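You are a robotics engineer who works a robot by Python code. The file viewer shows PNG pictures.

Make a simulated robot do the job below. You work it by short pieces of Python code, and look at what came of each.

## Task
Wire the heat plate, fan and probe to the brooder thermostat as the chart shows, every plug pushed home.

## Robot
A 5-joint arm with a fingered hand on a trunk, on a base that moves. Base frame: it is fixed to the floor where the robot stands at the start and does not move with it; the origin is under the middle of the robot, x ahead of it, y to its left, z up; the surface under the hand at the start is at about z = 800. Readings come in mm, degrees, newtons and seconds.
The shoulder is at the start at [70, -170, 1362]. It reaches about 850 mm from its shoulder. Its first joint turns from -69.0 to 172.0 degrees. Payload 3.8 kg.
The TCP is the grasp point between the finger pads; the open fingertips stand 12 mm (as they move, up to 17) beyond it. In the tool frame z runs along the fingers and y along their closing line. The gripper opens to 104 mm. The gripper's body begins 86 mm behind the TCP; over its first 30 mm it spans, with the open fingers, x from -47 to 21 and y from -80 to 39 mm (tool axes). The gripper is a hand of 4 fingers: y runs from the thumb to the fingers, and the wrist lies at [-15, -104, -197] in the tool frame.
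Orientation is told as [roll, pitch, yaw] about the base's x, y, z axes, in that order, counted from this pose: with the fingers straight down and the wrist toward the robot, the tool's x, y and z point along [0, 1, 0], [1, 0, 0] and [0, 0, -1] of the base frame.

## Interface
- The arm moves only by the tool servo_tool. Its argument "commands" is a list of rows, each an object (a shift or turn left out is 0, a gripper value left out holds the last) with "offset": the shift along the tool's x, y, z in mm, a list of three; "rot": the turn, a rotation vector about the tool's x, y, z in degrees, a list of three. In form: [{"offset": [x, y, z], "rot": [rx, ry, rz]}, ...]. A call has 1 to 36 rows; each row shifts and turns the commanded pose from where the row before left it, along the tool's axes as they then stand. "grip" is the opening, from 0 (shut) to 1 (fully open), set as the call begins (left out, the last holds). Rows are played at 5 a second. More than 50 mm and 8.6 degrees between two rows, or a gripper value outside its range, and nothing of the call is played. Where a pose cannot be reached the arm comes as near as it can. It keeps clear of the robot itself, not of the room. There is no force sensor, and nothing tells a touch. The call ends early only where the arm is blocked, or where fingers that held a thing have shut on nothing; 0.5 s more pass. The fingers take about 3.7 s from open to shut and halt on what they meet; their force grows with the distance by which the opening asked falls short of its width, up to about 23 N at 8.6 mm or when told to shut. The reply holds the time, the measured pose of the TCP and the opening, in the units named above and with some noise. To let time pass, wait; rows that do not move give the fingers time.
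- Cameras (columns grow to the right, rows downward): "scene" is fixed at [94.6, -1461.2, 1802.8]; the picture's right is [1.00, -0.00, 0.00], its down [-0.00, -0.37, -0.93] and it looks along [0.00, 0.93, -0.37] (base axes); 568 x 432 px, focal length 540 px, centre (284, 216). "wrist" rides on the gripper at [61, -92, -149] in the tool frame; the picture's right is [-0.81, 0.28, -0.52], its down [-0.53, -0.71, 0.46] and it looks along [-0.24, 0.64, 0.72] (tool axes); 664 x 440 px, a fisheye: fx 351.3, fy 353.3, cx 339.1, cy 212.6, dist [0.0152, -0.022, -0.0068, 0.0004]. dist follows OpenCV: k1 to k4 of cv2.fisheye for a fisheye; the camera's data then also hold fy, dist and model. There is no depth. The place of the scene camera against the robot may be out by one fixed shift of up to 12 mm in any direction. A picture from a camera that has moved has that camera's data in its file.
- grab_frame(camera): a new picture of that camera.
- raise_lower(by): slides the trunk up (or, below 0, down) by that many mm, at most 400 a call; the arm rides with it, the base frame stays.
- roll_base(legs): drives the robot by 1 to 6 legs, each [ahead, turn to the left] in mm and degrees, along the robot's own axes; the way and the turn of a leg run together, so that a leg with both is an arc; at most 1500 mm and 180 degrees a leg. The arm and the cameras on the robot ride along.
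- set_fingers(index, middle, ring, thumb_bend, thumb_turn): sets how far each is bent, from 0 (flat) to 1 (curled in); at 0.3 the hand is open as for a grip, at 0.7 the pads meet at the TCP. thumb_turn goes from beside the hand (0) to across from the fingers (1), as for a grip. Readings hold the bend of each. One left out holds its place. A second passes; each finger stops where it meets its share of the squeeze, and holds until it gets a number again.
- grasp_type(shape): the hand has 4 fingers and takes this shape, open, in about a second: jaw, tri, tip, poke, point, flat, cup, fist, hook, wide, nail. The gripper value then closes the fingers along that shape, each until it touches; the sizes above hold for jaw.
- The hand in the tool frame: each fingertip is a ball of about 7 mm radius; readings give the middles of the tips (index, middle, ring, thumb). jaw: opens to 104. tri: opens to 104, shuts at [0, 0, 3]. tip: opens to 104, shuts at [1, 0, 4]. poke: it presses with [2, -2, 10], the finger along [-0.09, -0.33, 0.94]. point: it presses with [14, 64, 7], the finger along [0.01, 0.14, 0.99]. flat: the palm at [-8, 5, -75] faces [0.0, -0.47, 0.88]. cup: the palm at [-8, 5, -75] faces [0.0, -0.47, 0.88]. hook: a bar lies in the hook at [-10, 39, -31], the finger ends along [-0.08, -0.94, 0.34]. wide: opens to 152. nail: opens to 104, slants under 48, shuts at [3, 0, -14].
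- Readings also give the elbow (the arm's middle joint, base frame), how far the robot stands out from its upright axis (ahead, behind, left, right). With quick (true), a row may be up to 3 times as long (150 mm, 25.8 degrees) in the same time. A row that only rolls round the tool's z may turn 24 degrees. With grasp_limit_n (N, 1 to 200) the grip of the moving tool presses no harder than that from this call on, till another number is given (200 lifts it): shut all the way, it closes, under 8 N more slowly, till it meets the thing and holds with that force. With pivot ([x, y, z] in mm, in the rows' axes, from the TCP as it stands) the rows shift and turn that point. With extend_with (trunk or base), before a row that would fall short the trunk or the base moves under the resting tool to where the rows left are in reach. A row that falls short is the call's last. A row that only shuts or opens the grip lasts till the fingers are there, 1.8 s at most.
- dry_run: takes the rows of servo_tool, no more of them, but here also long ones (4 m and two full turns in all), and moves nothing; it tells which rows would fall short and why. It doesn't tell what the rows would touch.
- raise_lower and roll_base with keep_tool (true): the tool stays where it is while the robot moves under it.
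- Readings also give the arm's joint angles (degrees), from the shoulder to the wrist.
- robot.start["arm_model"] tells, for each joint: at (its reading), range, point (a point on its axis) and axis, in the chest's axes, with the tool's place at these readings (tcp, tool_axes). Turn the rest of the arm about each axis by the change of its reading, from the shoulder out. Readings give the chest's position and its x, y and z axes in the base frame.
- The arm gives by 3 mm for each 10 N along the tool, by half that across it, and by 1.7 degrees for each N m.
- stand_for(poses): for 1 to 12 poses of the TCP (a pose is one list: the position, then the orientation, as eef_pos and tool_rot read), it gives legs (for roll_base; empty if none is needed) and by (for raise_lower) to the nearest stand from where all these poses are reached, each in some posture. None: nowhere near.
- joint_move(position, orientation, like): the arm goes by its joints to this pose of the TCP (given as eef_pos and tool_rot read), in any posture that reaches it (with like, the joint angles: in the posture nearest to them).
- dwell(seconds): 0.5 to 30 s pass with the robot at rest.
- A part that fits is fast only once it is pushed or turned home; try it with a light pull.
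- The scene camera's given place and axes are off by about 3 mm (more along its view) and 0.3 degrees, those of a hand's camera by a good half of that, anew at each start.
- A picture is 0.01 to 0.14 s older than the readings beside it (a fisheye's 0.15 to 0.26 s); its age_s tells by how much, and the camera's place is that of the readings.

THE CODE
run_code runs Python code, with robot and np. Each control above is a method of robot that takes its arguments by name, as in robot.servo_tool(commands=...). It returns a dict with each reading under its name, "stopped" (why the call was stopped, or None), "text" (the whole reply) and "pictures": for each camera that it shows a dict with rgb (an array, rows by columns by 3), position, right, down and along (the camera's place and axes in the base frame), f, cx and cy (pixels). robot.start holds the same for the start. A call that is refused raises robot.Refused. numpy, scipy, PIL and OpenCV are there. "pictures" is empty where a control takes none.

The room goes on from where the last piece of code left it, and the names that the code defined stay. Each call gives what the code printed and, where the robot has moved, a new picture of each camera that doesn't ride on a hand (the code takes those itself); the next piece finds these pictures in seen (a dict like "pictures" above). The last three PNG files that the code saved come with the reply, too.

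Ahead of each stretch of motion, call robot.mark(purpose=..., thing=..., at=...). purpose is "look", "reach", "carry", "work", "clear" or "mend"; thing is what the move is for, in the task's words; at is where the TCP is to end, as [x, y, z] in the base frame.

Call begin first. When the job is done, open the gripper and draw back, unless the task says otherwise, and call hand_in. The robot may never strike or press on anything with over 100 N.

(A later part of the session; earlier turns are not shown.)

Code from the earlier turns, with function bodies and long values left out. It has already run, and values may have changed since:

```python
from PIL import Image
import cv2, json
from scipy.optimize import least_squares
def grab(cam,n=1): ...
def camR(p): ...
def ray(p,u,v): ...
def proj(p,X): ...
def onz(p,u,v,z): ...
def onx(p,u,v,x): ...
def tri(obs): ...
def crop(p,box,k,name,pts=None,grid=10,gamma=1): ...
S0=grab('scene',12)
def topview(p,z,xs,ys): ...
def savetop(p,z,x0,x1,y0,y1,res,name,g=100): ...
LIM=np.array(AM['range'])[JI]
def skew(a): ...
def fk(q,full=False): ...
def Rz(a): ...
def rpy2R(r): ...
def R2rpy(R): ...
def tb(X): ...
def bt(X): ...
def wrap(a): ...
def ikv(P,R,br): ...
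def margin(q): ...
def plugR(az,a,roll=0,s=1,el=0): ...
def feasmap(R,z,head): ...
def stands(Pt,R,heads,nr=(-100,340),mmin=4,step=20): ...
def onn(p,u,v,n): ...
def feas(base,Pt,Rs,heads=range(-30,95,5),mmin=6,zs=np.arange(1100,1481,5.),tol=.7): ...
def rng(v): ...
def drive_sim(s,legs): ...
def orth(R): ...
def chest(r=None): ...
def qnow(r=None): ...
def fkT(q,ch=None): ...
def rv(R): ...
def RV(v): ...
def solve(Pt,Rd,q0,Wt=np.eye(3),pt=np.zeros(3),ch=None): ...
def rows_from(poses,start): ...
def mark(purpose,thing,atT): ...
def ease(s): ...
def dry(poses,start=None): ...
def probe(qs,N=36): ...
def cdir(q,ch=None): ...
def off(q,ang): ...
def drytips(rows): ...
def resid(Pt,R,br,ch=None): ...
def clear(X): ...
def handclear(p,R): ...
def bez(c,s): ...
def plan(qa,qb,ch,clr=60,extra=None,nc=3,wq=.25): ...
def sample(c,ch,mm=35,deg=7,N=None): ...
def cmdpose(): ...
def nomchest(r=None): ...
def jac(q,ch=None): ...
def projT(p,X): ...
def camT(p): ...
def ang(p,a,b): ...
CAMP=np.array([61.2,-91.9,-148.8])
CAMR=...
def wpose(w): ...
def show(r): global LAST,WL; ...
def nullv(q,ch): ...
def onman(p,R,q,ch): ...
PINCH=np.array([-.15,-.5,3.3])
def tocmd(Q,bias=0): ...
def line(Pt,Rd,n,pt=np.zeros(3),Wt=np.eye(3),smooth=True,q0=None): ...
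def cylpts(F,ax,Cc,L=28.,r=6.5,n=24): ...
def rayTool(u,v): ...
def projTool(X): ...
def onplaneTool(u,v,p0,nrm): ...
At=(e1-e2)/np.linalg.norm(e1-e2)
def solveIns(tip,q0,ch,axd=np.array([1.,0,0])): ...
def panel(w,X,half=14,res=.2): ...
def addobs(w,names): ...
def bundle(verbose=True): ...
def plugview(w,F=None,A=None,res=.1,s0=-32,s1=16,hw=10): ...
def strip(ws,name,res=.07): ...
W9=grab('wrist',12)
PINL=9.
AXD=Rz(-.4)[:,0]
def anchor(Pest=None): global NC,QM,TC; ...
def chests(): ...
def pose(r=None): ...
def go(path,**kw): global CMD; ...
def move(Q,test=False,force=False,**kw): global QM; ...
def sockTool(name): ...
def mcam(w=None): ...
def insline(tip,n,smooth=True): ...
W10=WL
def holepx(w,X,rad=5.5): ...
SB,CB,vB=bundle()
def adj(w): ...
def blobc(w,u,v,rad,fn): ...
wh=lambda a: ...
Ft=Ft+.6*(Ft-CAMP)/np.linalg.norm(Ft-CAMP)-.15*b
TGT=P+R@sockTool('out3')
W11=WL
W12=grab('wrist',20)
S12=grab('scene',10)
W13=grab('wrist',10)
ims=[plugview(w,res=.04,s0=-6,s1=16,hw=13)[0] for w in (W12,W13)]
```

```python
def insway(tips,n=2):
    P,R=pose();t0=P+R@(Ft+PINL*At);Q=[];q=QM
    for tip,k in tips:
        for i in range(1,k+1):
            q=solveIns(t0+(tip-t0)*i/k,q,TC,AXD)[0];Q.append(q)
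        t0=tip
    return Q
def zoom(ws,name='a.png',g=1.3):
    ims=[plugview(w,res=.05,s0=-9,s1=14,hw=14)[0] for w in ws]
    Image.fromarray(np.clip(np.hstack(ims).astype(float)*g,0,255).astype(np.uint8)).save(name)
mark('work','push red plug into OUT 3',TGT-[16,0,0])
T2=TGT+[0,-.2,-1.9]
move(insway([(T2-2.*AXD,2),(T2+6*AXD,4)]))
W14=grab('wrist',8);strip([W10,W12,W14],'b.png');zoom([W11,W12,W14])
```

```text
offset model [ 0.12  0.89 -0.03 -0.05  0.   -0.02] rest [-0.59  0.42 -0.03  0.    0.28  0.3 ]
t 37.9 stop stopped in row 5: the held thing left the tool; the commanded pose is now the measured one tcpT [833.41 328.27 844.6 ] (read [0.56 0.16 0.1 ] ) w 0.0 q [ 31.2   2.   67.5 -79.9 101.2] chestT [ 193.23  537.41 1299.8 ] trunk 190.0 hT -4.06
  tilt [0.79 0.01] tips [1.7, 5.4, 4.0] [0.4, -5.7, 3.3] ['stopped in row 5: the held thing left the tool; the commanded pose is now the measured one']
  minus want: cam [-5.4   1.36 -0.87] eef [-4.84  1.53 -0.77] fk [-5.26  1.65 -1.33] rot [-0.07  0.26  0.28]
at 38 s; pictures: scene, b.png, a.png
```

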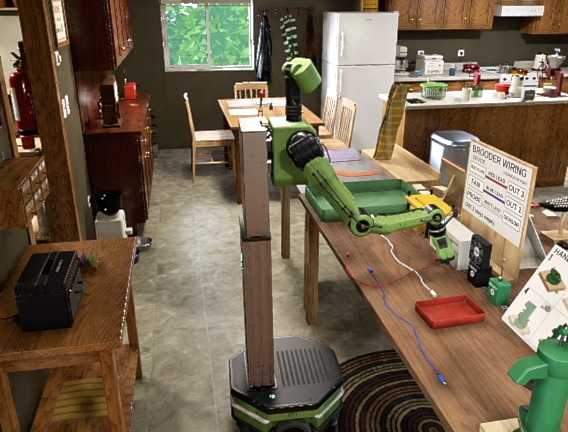

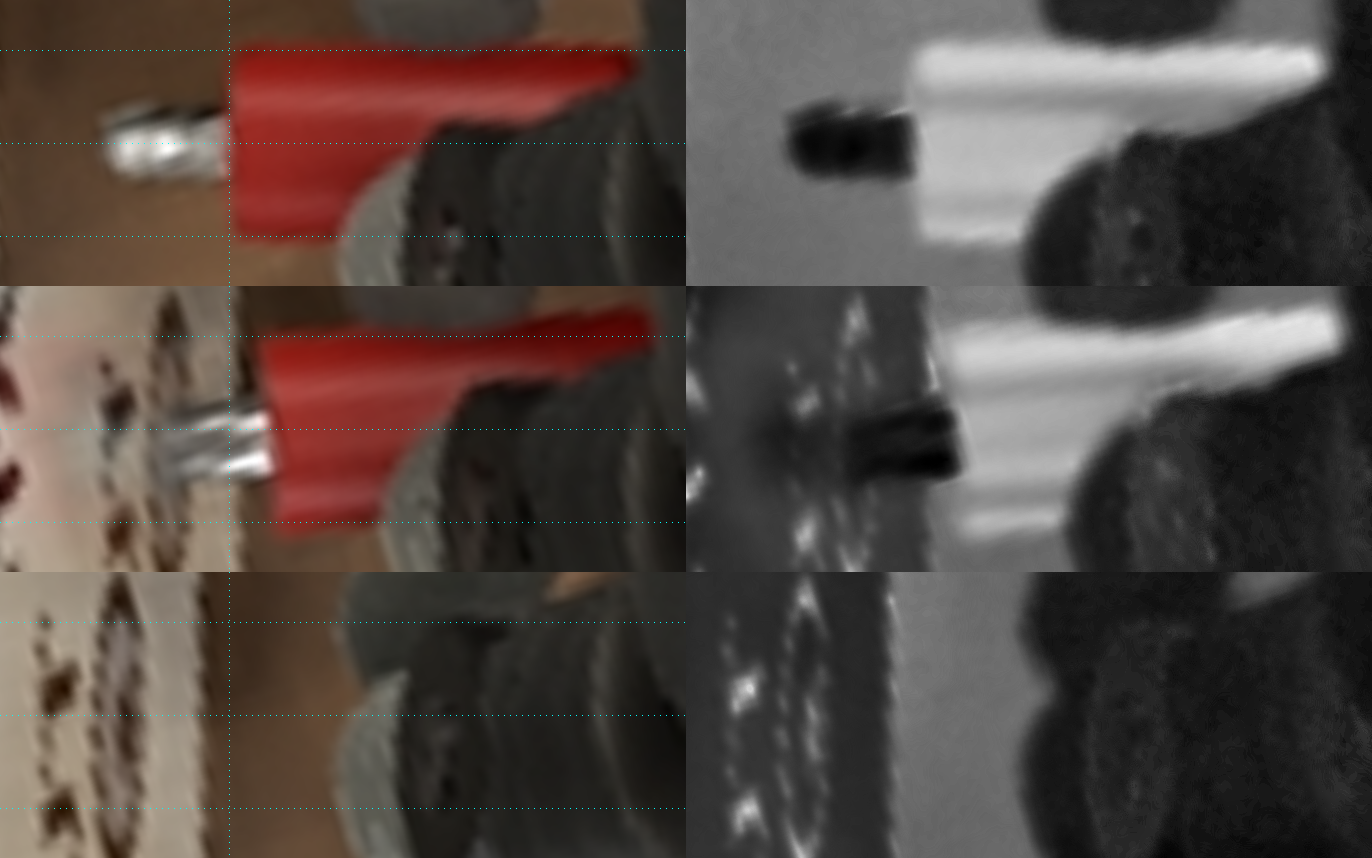

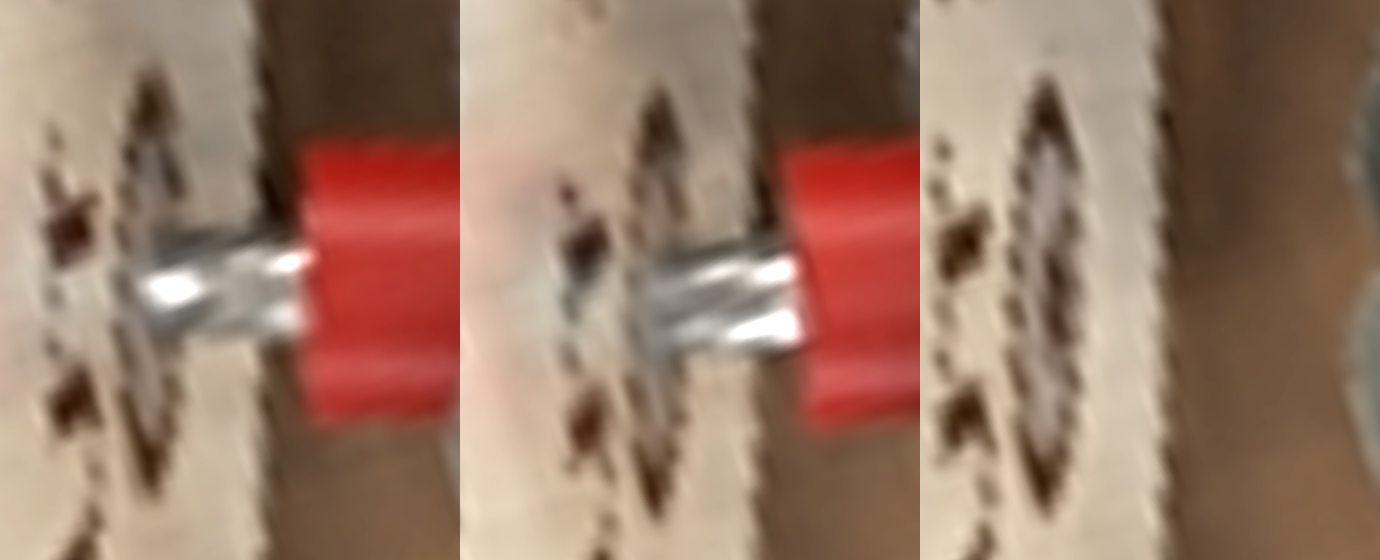

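```python
S14=grab('scene',8);W14=grab('wrist',4);crop(S14,(330,210,490,330),8,'a.png');crop(W14,(0,0,664,440),2,'b.png',grid=50);print(LAST['text'])
```

```text
t: 37.9
eef_pos: [752.6, 486.8, 844.7]
tool_rot: [24.6, 36.5, -79.8]
gripper_width: 0.0
shape: tip
bend: [0.7, 0.93, 0.95, 0.7, 1.0]
fingertips: [[1.7, 5.4, 4.0], [-9.0, -3.9, -47.6], [-24.9, -6.8, -54.4], [0.4, -5.7, 3.3]]
joint angles: [31.2, 2.0, 0.0, 67.5, 0.0, -79.9, 101.2]
elbow: [393.6, 422.6, 1022.9]
joints allow a turn about the tool's z of: [0.0, -20.0]
trunk travel left (down, up): [-750.0, 190.0]
robot x, y, heading: [102.7, 564.0, 7.3]
stands out: [649.0, 275.0, 309.0, 309.0]
chest position: [83.2, 565.0, 1299.8]
chest axes: [[0.9917, 0.1277, 0.0138], [-0.1277, 0.9918, 0.0002], [-0.0137, -0.0019, 0.9999]]
stopped in row 5: the held thing left the tool; the commanded pose is now the measured one
at 38 s; pictures: a.png, b.png
```

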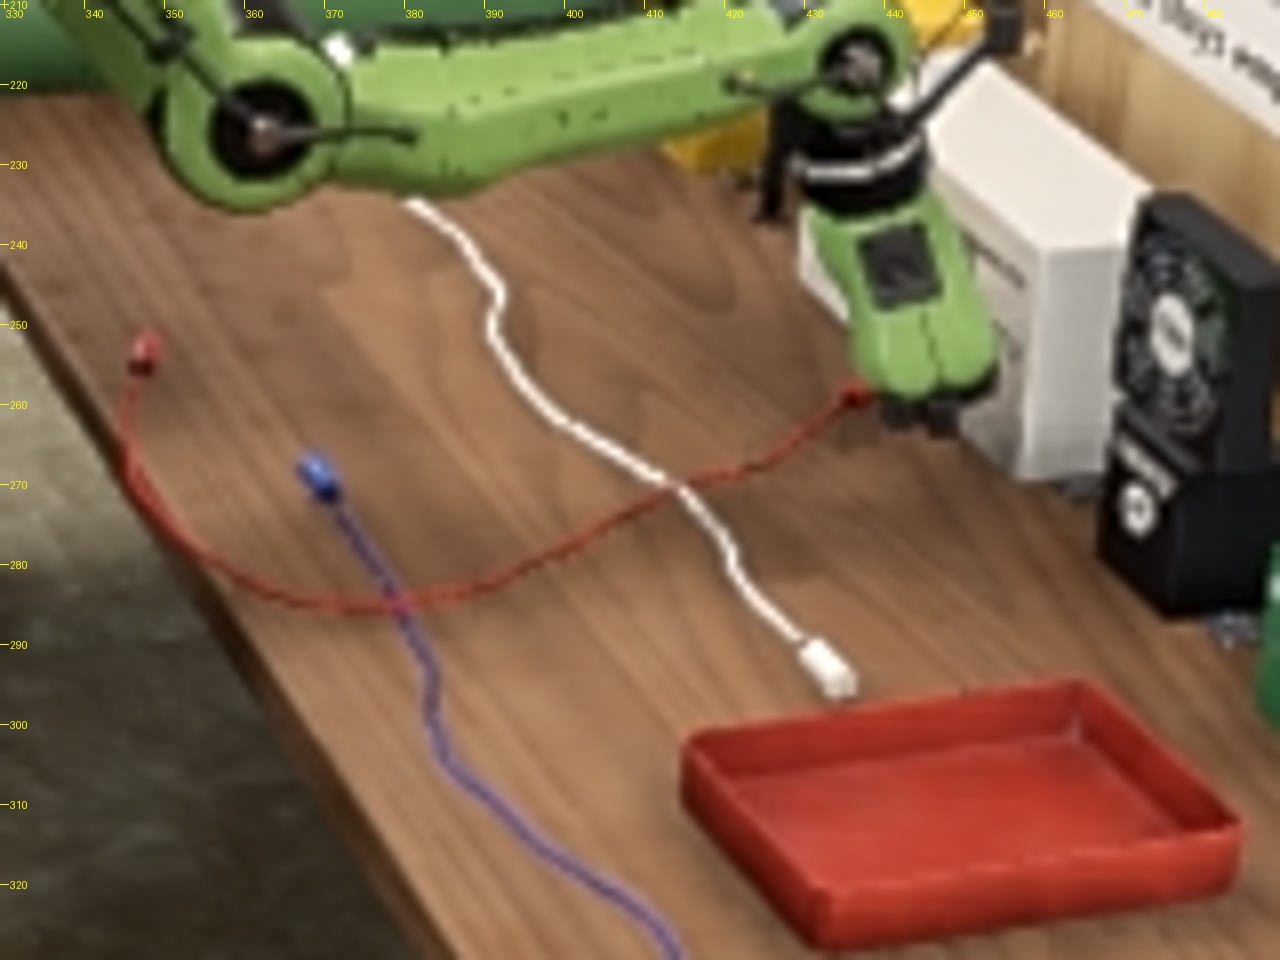

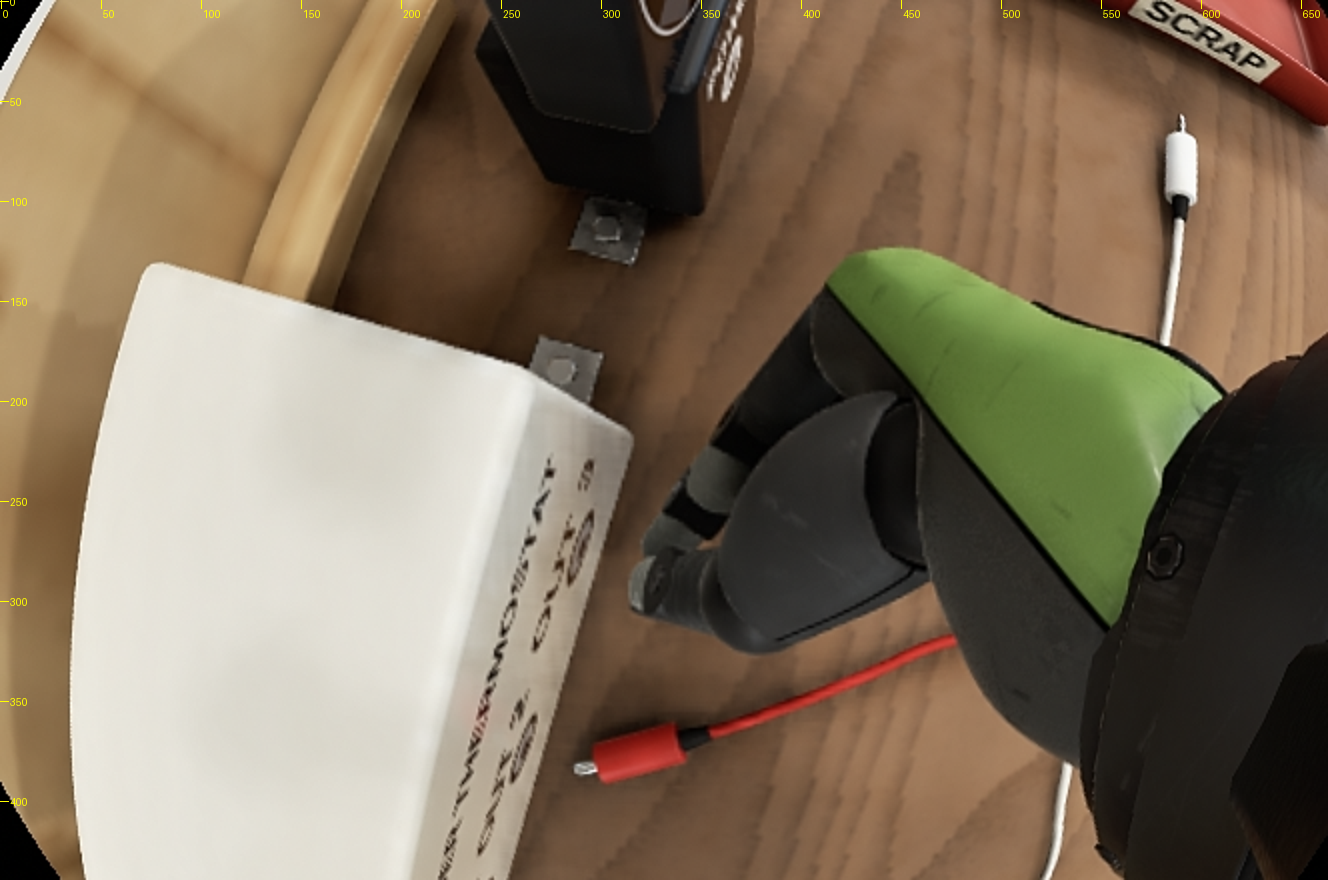

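```python
MNT=vB[14:20].copy()
CPA=CAMP+CAMR@MNT[:3];CRA=CAMR@RV(MNT[3:])
def adj(w):
    p=dict(w);Rc=camR(w);p['position']=w['position']+Rc@MNT[:3];p['right'],p['down'],p['along']=(Rc@RV(MNT[3:])).T;return p
def toolcam():
    p=dict(WL);p['position']=CPA;p['right'],p['down'],p['along']=CRA.T;return p
def rayTool(u,v): return ray(toolcam(),u,v)
def projTool(X): return proj(toolcam(),X)
def sockTool(name):
    p=CB[-1];return CPA+CRA@(camR(p).T@(bt(SB[name])-p['position']))
def mcam(w=None):
    w=dict(w or WL);P,R=pose();Rm=wpose(w)[1];w['position']=bt(P+Rm@CAMP);return adj(w)
CMD=cmdpose();anchor();print(CMD[0]-pose()[0],rv(CMD[1]@pose()[1].T))
ZP=806.2
w=mcam(W14);Fp=tb(onz(w,297.5,381,ZP));Bp=tb(onz(w,340,371.3,ZP));Ap=(Fp-Bp)/np.linalg.norm(Fp-Bp);azp=np.degrees(np.arctan2(Ap[1],Ap[0]));print(Fp,Bp,np.linalg.norm(Fp-Bp),azp)
crop(W14,(275,350,365,405),13,'a.png',pts=projT(w,np.vstack([cylpts(Fp,Ap,camT(w)[0],r=6.75),Fp+9*Ap])),grid=5)
Image.fromarray(np.hstack([panel(CB[i],SB[n],half=13,res=.1)[0] for i,n in ((0,'heat'),(2,'sensor'),(3,'out1'),(3,'out3'),(2,'fan'),(1,'probe'))])).save('b.png')
def chest_at(h,z,base=None):
    base=NC[0][:2] if base is None else base;RC=Rz(h)@RV([0,-.8,0]);return np.r_[base,2.4]+RC[:,2]*(z-2.3),RC
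for h in (-25,-20,-15,-10,-4.06,0,5,10,15,20,25,30):
  for z in (1300,1350):
    ch=chest_at(h,z);q,p,Rr,ep,er=solve(Fp-16*Ap,plugR(azp,35,-2),QM,pt=PINCH,ch=ch);print(h,z,q.round(0),ep.round(0),er.round(1))
```

```text
[0.35 0.41 0.26] [-0.01 -0.    0.02]
[839.71 406.71 806.2 ] [815.06 390.91 806.2 ] 29.2756463869624 32.66232674719513
-25 1300 [ 22. -22.  53. -24.  35.] [-0. -0. -0.] [ 8.3 -7.  11.8]
-25 1350 [ 30. -19.  30.  -9.  39.] [-0. -0. -0.] [ 8.2 -5.8 11.4]
-20 1300 [ 21. -18.  58. -28.  40.] [-0. -0. -0.] [ 8.9 -5.9 12.1]
-20 1350 [ 26. -16.  40. -15.  42.] [-0. -0. -0.] [ 8.7 -5.1 11.6]
-15 1300 [ 19. -13.  64. -32.  45.] [-0. -0. -0.] [ 9.4 -4.6 12.3]
-15 1350 [ 23. -12.  47. -20.  46.] [-0. -0. -0.] [ 9.2 -4.1 11.8]
-10 1300 [ 18.  -9.  68. -35.  50.] [-0. -0. -0.] [ 9.9 -3.1 12.2]
-10 1350 [ 21.  -8.  54. -24.  51.] [-0. -0. -0.] [ 9.6 -2.8 11.9]
-4.06 1300 [ 16.  -3.  73. -40.  57.] [-0. -0. -0.] [10.2 -1.2 11.9]
-4.06 1350 [ 18.  -3.  60. -29.  57.] [-0. -0. -0.] [10.1 -1.1 11.8]
0 1300 [ 14.   1.  77. -43.  62.] [-0. -0.  0.] [10.3  0.1 11.6]
0 1350 [ 16.   1.  64. -32.  62.] [-0. -0.  0.] [10.3  0.1 11.6]
5 1300 [ 12.   6.  80. -46.  68.] [ 0. -0.  0.] [10.2  1.7 10.9]
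5 1350 [ 13.   5.  68. -35.  68.] [ 0. -0.  0.] [10.4  1.7 11.2]
10 1300 [  9.  11.  84. -49.  75.] [ 0. -0.  0.] [ 9.9  3.3 10. ]
10 1350 [ 10.  10.  72. -39.  75.] [ 0. -0.  0.] [10.4  3.3 10.5]
15 1300 [  6.  17.  87. -52.  83.] [ 0. -0.  0.] [9.3 4.7 8.9]
15 1350 [  7.  15.  75. -42.  82.] [ 0. -0.  0.] [10.1  4.9  9.6]
20 1300 [  2.  22.  90. -55.  91.] [ 0. -0.  0.] [8.5 5.9 7.6]
20 1350 [  4.  20.  78. -45.  89.] [ 0. -0.  0.] [9.6 6.4 8.5]
25 1300 [ -2.  28.  92. -58.  99.] [ 0. -0.  0.] [7.5 6.8 6.1]
25 1350 [ -0.  25.  81. -48.  97.] [ 0. -0.  0.] [8.8 7.6 7.3]
30 1300 [ -7.  33.  94. -60. 108.] [ 0. -0.  0.] [6.3 7.3 4.6]
30 1350 [ -5.  30.  83. -50. 105.] [ 0. -0.  0.] [7.9 8.6 5.8]
at 38 s; pictures: scene, a.png, b.png
```

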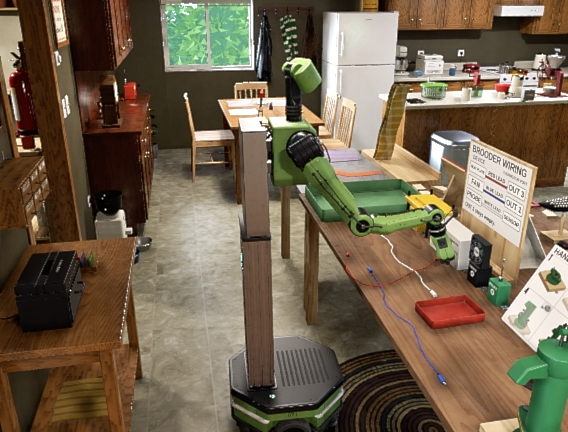

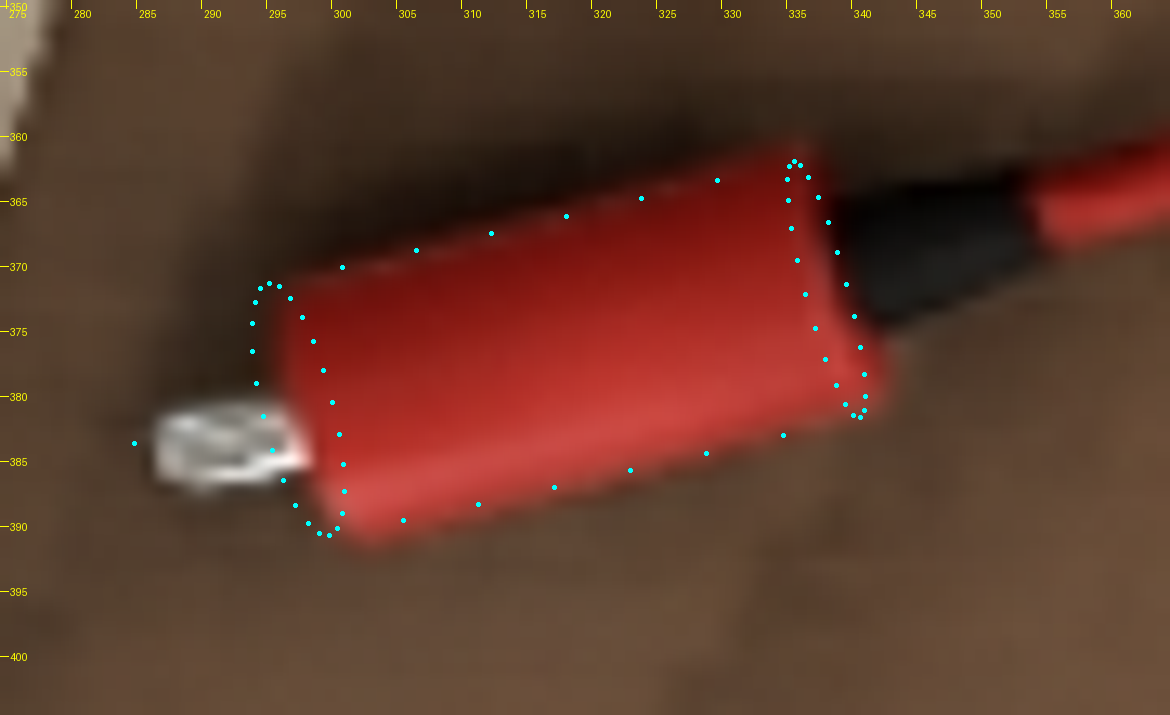

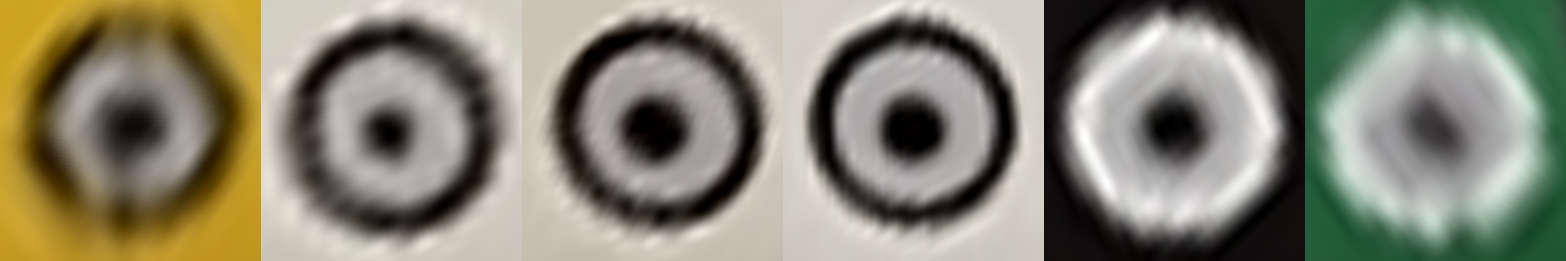

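```python
crop(S14,(338,243,378,283),22,'a.png',grid=5)
print('redL',[tb(onz(S14,u,v,ZP)) for u,v in ((347.8,253.3),(347,255),(346,257.5),(345,261))])
def feasT(base,Pt,Rs,heads,zs=np.arange(1150,1481,10.),tol=.6,mmin=6):
    out=[]
    for h in heads:
        RC=Rz(h)@RV([0,-.8,0]);P=(np.array(Pt)-(np.r_[base,2.4]+RC[:,2]*(zs[:,None]-2.3)))@RC
        for par,R in Rs:
            for br in (0,1):
                q,r=ikv(P-RC.T@R@PINCH,RC.T@R,br);m=margin(q);ok=(m>mmin)&(abs(r)<tol)
                if ok.any(): out.append(np.c_[np.full(ok.sum(),h),zs[ok],np.full(ok.sum(),par),q[ok],m[ok]])
    return np.vstack(out) if out else np.zeros((0,9))
print((plugR(0,35,2)@np.array([[0,12,4],[0,-12,2.8]]).T).T)
base=NC[0][:2];print(base)
for nm,Pt,az in [('redR',Fp-16*Ap,azp),('redL',(470,510,ZP),58),('blueL',(517,360,ZP),88)]:
    f=feasT(base,Pt,[(a,plugR(az,a,-2.5)) for a in (32,35,38)],range(-30,90,2),zs=np.arange(1180,1481,30.));print(nm);print(f.round(0))
```

```text
redL [array([477.84, 518.47, 806.2 ]), array([469.53, 503.42, 806.2 ]), array([458.22, 481.49, 806.2 ]), array([444.37, 451.17, 806.2 ])]
[[  2.29 -11.88  -3.69]
 [  1.61  12.07  -1.87]]
[211.   535.95]
redR
[[  36. 1180.   32.  -15.   51.  117.  -84.  125.   27.]
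 [  38. 1180.   35.  -22.   57.  118.  -81.  136.   26.]
 [  40. 1210.   32.  -22.   55.  114.  -80.  135.   30.]
 [  44. 1210.   35.  -34.   65.  115.  -77.  153.   19.]
 [  46. 1240.   32.  -33.   60.  110.  -75.  149.   23.]]
redL
[[  -2. 1480.   32.  -29.  -14.   75.    2.   28.    9.]
 [   0. 1420.   32.  -37.  -17.   94.   -8.   26.    6.]
 [   0. 1450.   32.  -34.  -15.   85.   -3.   28.    8.]
 [   2. 1450.   35.  -34.  -13.   84.    0.   33.   10.]
 [   2. 1480.   35.  -30.  -12.   74.    6.   34.   11.]
 [   4. 1390.   35.  -41.  -16.  101.   -9.   31.    7.]
 [   4. 1420.   35.  -38.  -14.   93.   -4.   33.    9.]
 [   4. 1480.   38.  -30.  -10.   73.    9.   39.   13.]
 [   6. 1420.   38.  -38.  -12.   92.   -1.   38.   11.]
 [   8. 1360.   38.  -45.  -15.  108.  -10.   36.    8.]
 [   8. 1390.   38.  -42.  -14.  100.   -5.   38.    9.]
 [  10. 1330.   38.  -48.  -17.  115.  -14.   36.    6.]]
blueL
[[   8. 1210.   32.  -53.   62.  134.  -24.   89.   10.]
 [  18. 1300.   38.  -54.   45.  113.   -2.   83.   12.]
 [  20. 1330.   32.  -52.   39.  111.   -7.   75.   14.]
 [  24. 1360.   35.  -51.   35.  101.    2.   76.   15.]
 [  26. 1390.   32.  -49.   31.   96.    3.   71.   17.]
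 [  28. 1420.   32.  -46.   28.   88.    7.   69.   20.]
 [  28. 1390.   38.  -49.   32.   91.   12.   77.   17.]
 [  30. 1420.   35.  -47.   28.   85.   13.   73.   19.]
 [  30. 1420.   38.  -46.   28.   82.   17.   75.   20.]
 [  32. 1450.   35.  -43.   25.   76.   18.   71.   23.]
 [  34. 1480.   35.  -38.   22.   65.   24.   70.   28.]
 [  36. 1480.   38.  -38.   22.   60.   30.   73.   28.]]
at 38 s; pictures: a.png
```

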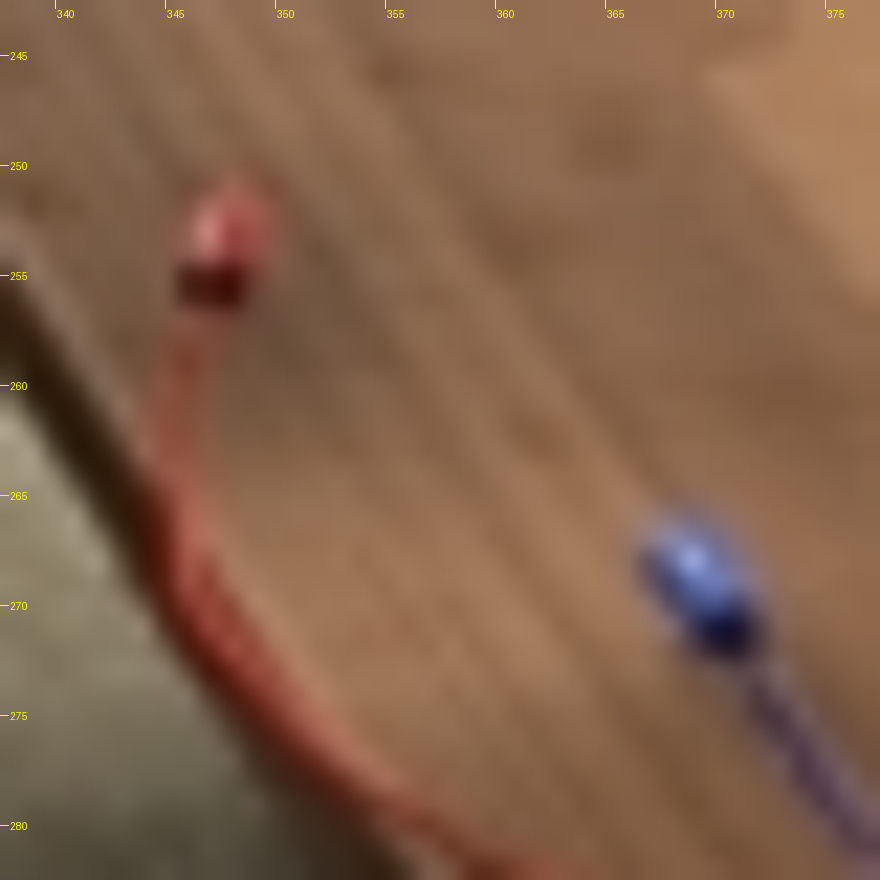

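```python
Pp=Fp-16*Ap
for d in (-150,-75,0,75,150,200):
    for turn in range(-60,75,4):
        n_,t_,h_=drive_sim((*base,-4.06),[(d,turn)])
        if n_>335: continue
        f=feasT((n_,t_),Pp,[(37,plugR(azp,37,-2.5))],[h_],zs=np.arange(1160,1481,5.),tol=.5)
        if len(f):
            f=f[abs(f[:,1]-1300).argmin()]
            g=feasT((n_,t_),SB['out3']-[20,0,0],[(r,plugR(0,37,r)) for r in np.arange(-20,70,.5)],[h_],zs=np.array([f[1]]),tol=.3)
            print(d,turn,round(n_),round(t_),f.round(0),'| ins',g[0].round(0) if len(g) else None)
```

```text
-150 48 74 486 [  44. 1190.   37.    1.   49.   89.  -70.  122.   45.] | ins [  44. 1190.   68.  -54.   98.   72.   15.  -99.   12.]
-150 52 77 482 [  48. 1220.   37.   -6.   51.   86.  -66.  129.   43.] | ins [  48. 1220.    0.    6.   51.   79.  -91.  142.   24.]
-150 56 79 477 [  52. 1245.   37.  -12.   53.   84.  -63.  137.   35.] | ins [  52. 1245.   -3.    1.   52.   77.  -89.  147.   25.]
-150 60 82 473 [  56. 1265.   37.  -18.   55.   82.  -61.  145.   27.] | ins [  56. 1265.   -6.   -4.   53.   74.  -89.  151.   21.]
-150 64 85 469 [  60. 1280.   37.  -24.   57.   80.  -59.  153.   19.] | ins [  60. 1280.  -10.   -8.   54.   71.  -88.  155.   17.]
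-150 68 89 465 [  64. 1295.   37.  -29.   58.   79.  -57.  160.   12.] | ins [  64. 1295.  -14.  -12.   54.   68.  -88.  158.   14.]
-150 72 92 462 [  68. 1310.   37.  -34.   58.   76.  -55.  166.    6.] | ins None
-75 44 141 513 [  40. 1180.   37.   -9.   52.  105.  -76.  127.   39.] | ins [  40. 1180.    0.    3.   50.   98. -102.  139.   13.]
-75 48 143 511 [  44. 1205.   37.  -17.   55.  103.  -72.  137.   35.] | ins [  44. 1205.   -4.   -3.   53.   96. -101.  145.   14.]
-75 52 144 509 [  48. 1225.   37.  -24.   59.  101.  -70.  146.   26.] | ins [  48. 1225.   -7.   -9.   55.   94. -100.  150.   15.]
-75 56 145 507 [  52. 1245.   37.  -31.   61.   99.  -67.  155.   17.] | ins [  52. 1245.  -10.  -14.   56.   91.  -99.  155.   16.]
-75 60 147 505 [  56. 1255.   37.  -39.   65.   98.  -66.  166.    6.] | ins [  56. 1255.  -15.  -19.   56.   89. -100.  158.   14.]
0 40 211 536 [  36. 1160.   37.  -19.   56.  120.  -82.  134.   24.] | ins None
0 44 211 536 [  40. 1180.   37.  -28.   63.  118.  -79.  146.   26.] | ins None
0 48 211 536 [  44. 1200.   37.  -37.   68.  116.  -76.  159.   13.] | ins None
at 38 s; pictures: none, as the robot has not moved
```

```python
def summary(base,tasks,a=37):
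    for nm,P,az in tasks:
        Rs=[(a,plugR(az,a,-2.5))] if az is not None else [(r,plugR(0,a,r)) for r in range(-20,50,1)]
        f=feasT(base,[*P,ZP if az is not None else 844],Rs,range(-30,92,2),tol=.5,mmin=8);f=f[f[:,7]>-60]
        o=[]
        for h in sorted(set(f[:,0]))[::2 if az is not None else 5]:
            g=f[f[:,0]==h];o.append(f"h{h:.0f}:z{g[:,1].min():.0f}-{g[:,1].max():.0f}"+('' if az is not None else f" r{g[:,2].min():.0f}..{g[:,2].max():.0f}"))
        print('  ',nm,'; '.join(o))
for leg in ((-100,56),(-150,60)):
    s=drive_sim((*base,-4.06),[leg]);print(leg,s)
    summary(s[:2],[('redR',Pp[:2],azp),('out3',(838,332),None),('redL',(476,514),60),('heat',(842,732),None),('blueL',(517,360),88),('out2',(838,392),None),('whiteR',(680,135),-90),('probe',(838,48),None),('whiteL',(690,700),92),('sensor',(838,512),None)])
```

```text
(-100, 56) [123.19 496.96  51.94]
   redR h38:z1150-1150; h44:z1200-1200; h56:z1260-1260
   out3 h-18:z1180-1220 r48..49; h-8:z1150-1290 r45..45; h2:z1150-1350 r40..41; h12:z1150-1390 r33..37; h22:z1150-1420 r24..33; h32:z1160-1440 r13..29; h42:z1160-1460 r-1..24; h52:z1220-1470 r-11..19; h62:z1270-1350 r-20..-8
   redL h0:z1480-1480
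   heat h48:z1150-1250 r47..49; h58:z1150-1320 r36..42; h68:z1180-1260 r23..26; h78:z1220-1270 r9..12; h88:z1250-1290 r-5..-1
   blueL h16:z1180-1180; h26:z1300-1300; h32:z1380-1380; h36:z1430-1430; h40:z1480-1480
   out2 h-8:z1280-1290 r49..49; h2:z1150-1230 r46..46; h12:z1150-1390 r39..42; h22:z1150-1420 r31..38; h32:z1160-1450 r21..34; h42:z1160-1460 r8..29; h52:z1220-1470 r-3..23; h62:z1230-1360 r-18..-1
   whiteR 
   probe h-8:z1150-1160 r23..23; h2:z1150-1250 r15..18; h12:z1150-1300 r5..13; h22:z1150-1330 r-6..8; h32:z1150-1340 r-20..2; h42:z1240-1350 r-20..-3; h52:z1300-1350 r-19..-9
   whiteL h56:z1390-1480; h60:z1300-1330; h64:z1220-1240
   sensor h16:z1150-1290 r49..49; h26:z1150-1410 r41..46; h36:z1150-1440 r32..42; h46:z1180-1460 r21..37; h56:z1210-1470 r8..31; h66:z1320-1340 r3..5; h76:z1290-1300 r-16..-15
(-150, 60) [ 82.19 473.29  55.94]
   redR h42:z1150-1150; h48:z1210-1210; h54:z1250-1250; h58:z1270-1270; h62:z1290-1290
   out3 h-10:z1150-1170 r47..47; h0:z1150-1260 r43..43; h10:z1180-1320 r38..39; h20:z1150-1360 r30..35; h30:z1150-1390 r20..30; h40:z1150-1400 r8..24; h50:z1160-1430 r-7..19; h60:z1210-1430 r-19..11; h70:z1310-1390 r-20..-6
   redL 
   heat h48:z1150-1150 r49..49; h58:z1150-1340 r39..46; h68:z1150-1340 r27..36; h78:z1150-1290 r13..20; h88:z1180-1310 r-1..10
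   blueL h20:z1160-1160; h28:z1270-1270; h32:z1320-1320; h36:z1380-1390; h40:z1440-1450
   out2 h-4:z1210-1220 r49..49; h6:z1150-1250 r45..45; h16:z1150-1340 r39..41; h26:z1150-1380 r31..37; h36:z1160-1410 r21..32; h46:z1160-1430 r8..27; h56:z1160-1430 r-8..19; h66:z1240-1420 r-17..8; h76:z1320-1360 r-20..-14
   whiteR 
   probe h2:z1150-1150 r22..22; h12:z1150-1240 r12..16; h22:z1150-1280 r1..10; h32:z1150-1310 r-12..4; h42:z1200-1320 r-20..-3; h52:z1270-1270 r-20..-20
   whiteL h62:z1420-1440; h66:z1320-1350; h70:z1230-1230
   sensor h18:z1150-1200 r49..49; h28:z1150-1360 r42..46; h38:z1150-1390 r33..41; h48:z1160-1420 r22..36; h58:z1170-1430 r8..28; h68:z1220-1420 r-5..17; h78:z1240-1360 r-19..-4; h88:z1340-1360 r-19..-15
at 38 s; pictures: none, as the robot has not moved
```

```python
def pregrasp(Pt,az,a,ch,q0,up=45,back=20):
    return solve(np.array(Pt)+[0,0,up]-back*Rz(az)[:,0],plugR(az,a,-2.5),q0,pt=PINCH,ch=ch)
def heading(): return np.degrees(np.arctan2(TC[1][1,0],TC[1][0,0]))
def sweep(q,legs,z):
    s=np.r_[NC[0][:2],heading()];out=[]
    for d,a in legs:
        for i in range(8):
            s=drive_sim(s,[(d/8,a/8)]);p,R=fkT(q,chest_at(s[2],z,s[:2]));out.append([*p.round(0),handclear(p,R).min().round(0)])
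    return np.array(out)
s=drive_sim((*base,-4.06),[(-100,56)])
f=feasT(s[:2],Pp,[(37,plugR(azp,37,-2.5))],[s[2]],zs=np.arange(1160,1481,2.),tol=.2)[0];print(f)
ch=chest_at(s[2],f[1],s[:2]);qb,_,_,ep,er=pregrasp(Pp,azp,37,ch,f[3:8],up=45,back=35);print(qb,er)
print(sweep(qb,[(-100,56)],1300))
c=plan(QM,qb,TC);Q=sample(c,TC)
print(np.array([[*fkT(q,TC)[0],handclear(*fkT(q,TC)).min()] for q in Q]).round(0))
mark('mend','red plug that slipped out',Pp)
if move(Q,grip=0.3):
    r=robot.roll_base(legs=[[-100,56]]);show(r);CMD=cmdpose();anchor();print(NC[0],np.degrees(TC[1][2,:2]),CMD[0]-pose()[0])
    W15=WL;crop(W15,(0,0,664,440),2,'a.png',grid=50)
```

```text
[  51.94 1244.     37.    -24.74   58.75   94.38  -66.17  149.12   22.88]
[-42.59  74.15 107.37 -74.26 171.  ] [-2.12 -4.93 -0.35]
[[549. -49. 910.  66.]
 [605.  -4. 910.  64.]
 [655.  49. 910.  64.]
 [699. 107. 910.  66.]
 [735. 169. 910.  88.]
 [763. 236. 910.  79.]
 [783. 306. 910.  59.]
 [795. 377. 910.  48.]]
[[829. 319. 850.  14.]
 [819. 301. 860.  23.]
 [802. 274. 875.  44.]
 [784. 248. 887.  61.]
 [764. 221. 896.  76.]
 [744. 193. 903.  83.]
 [723. 166. 907.  88.]
 [702. 138. 909.  78.]
 [681. 111. 910.  66.]
 [659.  84. 910.  60.]
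 [636.  58. 911.  60.]
 [612.  33. 911.  61.]
 [587.   9. 911.  64.]
 [561. -14. 910.  64.]
 [535. -37. 909.  70.]
 [510. -61. 908.  83.]
 [494. -79. 909.  93.]
 [487. -88. 909.  95.]]
  offset model [ 0.12  0.87 -0.02 -0.05  0.   -0.02] rest [ 0.23 -0.47  0.28  0.04 -0.01  0.04]
DRY: would fall short: row 18 (row 18: joint 5 at its end (1 is at the shoulder); short by 12.0 mm and 1.0 degrees; no clear posture reaches the last pose from here; with extend_with the robot looks for a place from which the rows are in reach)
at 38 s; pictures: scene
```

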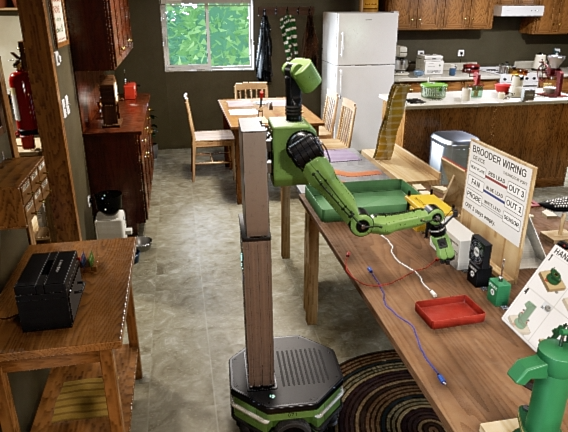

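```python
def solve(Pt,Rd,q0,Wt=np.eye(3),pt=np.zeros(3),ch=None,reg=0.):
    def f(q):
        p,R=fkT(q,ch);return np.r_[(p+R@pt-Pt)*20,Wt@rv(R@Rd.T),reg*(q-q0)]
    s=least_squares(f,np.clip(q0,LIM[:,0]+3.1,LIM[:,1]-3.1),bounds=(LIM[:,0]+3,LIM[:,1]-3))
    p,R=fkT(s.x,ch);return s.x,p,R,p+R@pt-Pt,rv(R@Rd.T)
def pregrasp(Pt,az,a,ch,q0,up=45,back=20):
    return solve(np.array(Pt)+[0,0,up]-back*Rz(az)[:,0],plugR(az,a,-2.5),np.array(q0,float),pt=PINCH,ch=ch,reg=.5)
qb,_,_,ep,er=pregrasp(Pp,azp,37,ch,f[3:8],up=35,back=25);print(qb,er)
print(sweep(qb,[(-100,56)],1300).tolist())
c=plan(QM,qb,TC);Q=sample(c,TC)
print(np.array([handclear(*fkT(q,TC)).min() for q in Q]).round(0))
if move(Q,grip=0.3):
    r=robot.roll_base(legs=[[-100,56]]);show(r);CMD=cmdpose();anchor();print(NC[0],np.degrees(TC[1][2,:2]),CMD[0]-pose()[0])
    W15=WL;crop(W15,(0,0,664,440),2,'a.png',grid=50)
```

```text
[-32.14  65.58 103.94 -77.05 156.58] [-4.79 -2.68 -2.19]
[[559.0, -52.0, 900.0, 54.0], [615.0, -5.0, 900.0, 54.0], [666.0, 48.0, 900.0, 54.0], [709.0, 107.0, 900.0, 60.0], [745.0, 171.0, 900.0, 85.0], [773.0, 239.0, 900.0, 70.0], [792.0, 310.0, 900.0, 50.0], [803.0, 383.0, 900.0, 39.0]]
[12. 21. 42. 56. 76. 87. 93. 94. 80. 68. 61. 61. 63. 61. 61. 69. 80. 85.]
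  offset model [ 0.12  0.87 -0.02 -0.05  0.   -0.02] rest [ 0.23 -0.47  0.28  0.04 -0.01  0.04]
t 42.2 stop None tcpT [492.01 -91.17 897.23] (read [ 1.59  0.41 -0.23] ) w 31.9 q [-33.   65.9 104.2 -77.  157.4] chestT [ 193.22  537.31 1299.8 ] trunk 190.0 hT -4.06
  tilt [0.79 0.01] tips [-0.1, 24.2, 3.8] [0.3, -24.1, 3.6] []
  minus want: cam [-4.76  0.56 -2.2 ] eef [-3.17  0.97 -2.43] fk [-3.39  0.73 -1.39] rot [ 0.11  0.14 -0.12]
t 45.1 stop None tcpT [799.12 363.75 897.5 ] (read [ 0.55  0.98 -0.3 ] ) w 31.9 q [-33.1  65.9 104.1 -76.8 157.5] chestT [ 113.84  485.17 1300.  ] trunk 190.0 hT 50.41
[ 125.06  499.08 1297.16] [0.79 0.01] [-0.23  3.82 -4.32]
at 45 s; pictures: scene, a.png
```

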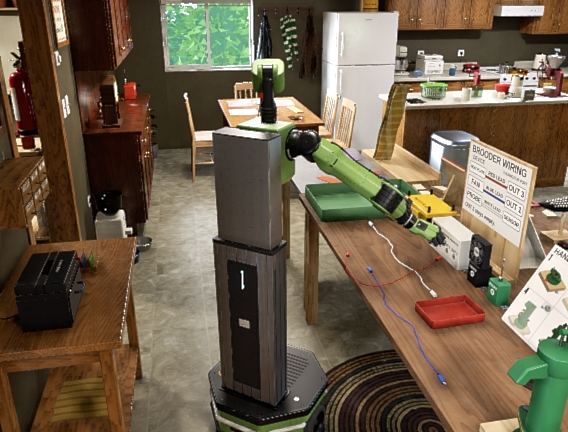

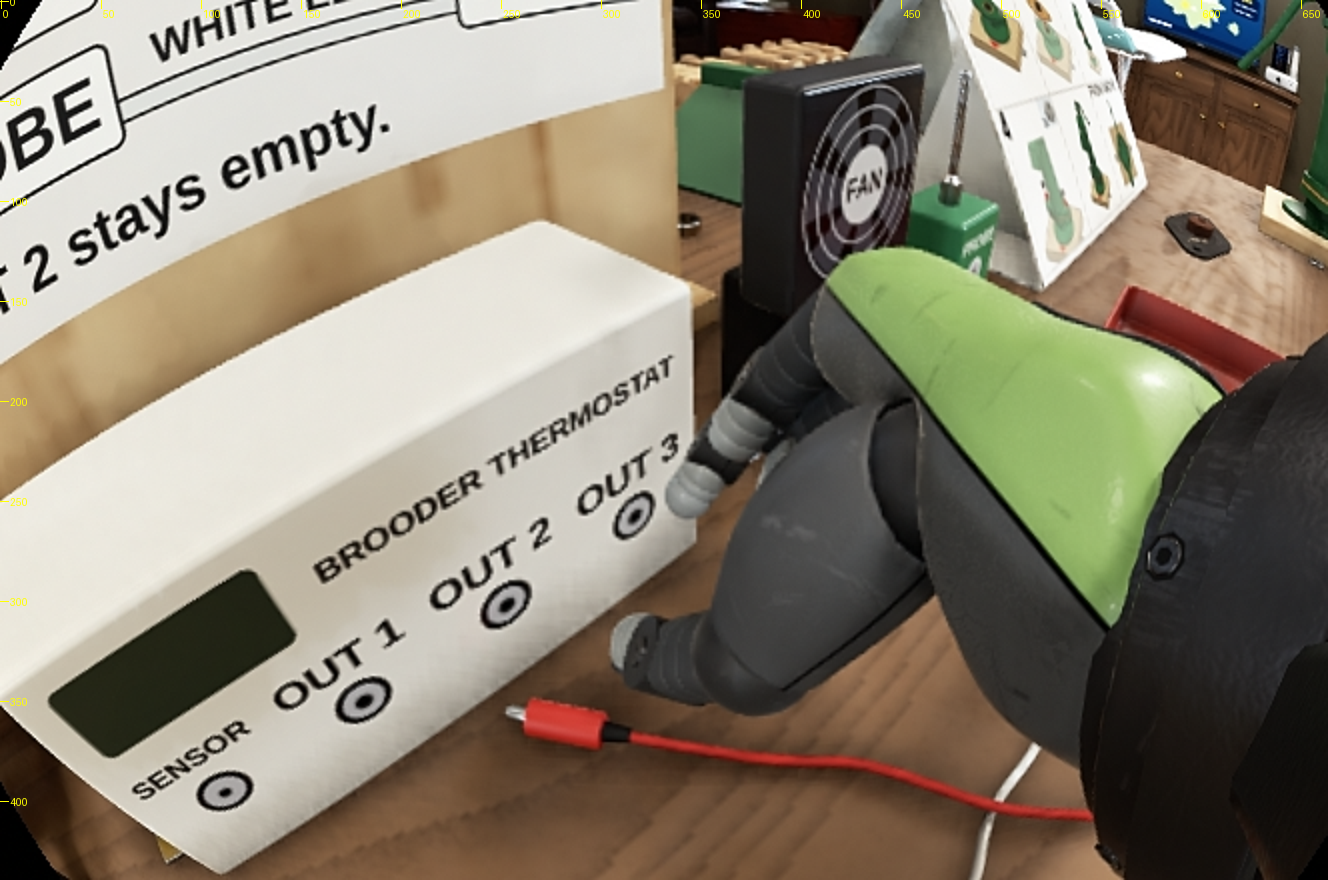

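```python
addobs(W15,['sensor','out1','out2','out3']);SB,CB,vB=bundle();MNT=vB[14:20].copy();CPA=CAMP+CAMR@MNT[:3];CRA=CAMR@RV(MNT[3:])
crop(W15,(245,335,325,390),14,'a.png',pts=projT(CB[-1],np.vstack([cylpts(Fp-.6*Ap,Ap,camT(W15)[0],r=6.75),Fp+8.4*Ap])),grid=5)
# the chart, straightened
T_,Z_=np.meshgrid(np.arange(680,100,-.6),np.arange(1280,880,-.6));uv=projT(S14,np.c_[np.full(T_.size,1010),T_.ravel(),Z_.ravel()]).astype(np.float32).reshape(*T_.shape,2)
Image.fromarray(cv2.remap(S0['rgb'],uv[...,0],uv[...,1],cv2.INTER_LANCZOS4)).save('b.png')
def shifted(dz): return TC[0]+TC[1][:,2]*dz,TC[1]
for dz in (-50,-55,-60,-65,-70):
    q,p,Rr,ep,er=solve(Pp,plugR(azp,37,-2.5),f[3:8],pt=PINCH,ch=shifted(dz));print(dz,q,er,handclear(p,Rr))
```

```text
{'sensor': [112.2, 395.8], 'out1': [181.7, 350.3], 'out2': [253.0, 302.2], 'out3': [317.1, 257.8]}
cost 16.4 spacing 59.82 0.15 slope deg 0.42 mount [ 0.81  0.51  0.25 -0.11 -0.1   0.01] [0.62 0.56 1.13 0.08 0.09 0.09] last cam shift [0.02 1.19 0.22]
{'out3': [855.8, 331.4, 845.8], 'out2': [856.2, 391.3, 845.8], 'out1': [856.6, 451.1, 845.8], 'sensor': [857.1, 510.9, 845.8], 'heat': [859.7, 730.9, 845.8], 'fan': [854.7, 186.9, 845.8], 'probe': [853.9, 47.7, 845.8]}
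-50 [-21.56  56.17  93.46 -65.55 144.54] [0.37 1.03 0.09] [ -5.46  22.67  -2.42  44.19  97.08 110.74  47.8 ]
-55 [-22.1   56.92  94.36 -66.23 145.31] [0.21 0.6  0.05] [ -5.45  23.03  -2.47  43.72  97.9  109.43  47.21]
-60 [-22.64  57.68  95.24 -66.89 146.1 ] [0.06 0.16 0.01] [ -5.45  23.4   -2.52  43.23  98.75 108.07  46.61]
-65 [-23.2   58.47  96.11 -67.55 146.92] [-0.1  -0.28 -0.02] [ -5.45  23.77  -2.57  42.73  99.62 106.69  45.99]
-70 [-23.77  59.27  96.96 -68.19 147.76] [-0.25 -0.74 -0.06] [ -5.44  24.15  -2.63  42.22 100.51 105.26  45.34]
at 45 s; pictures: a.png, b.png
```

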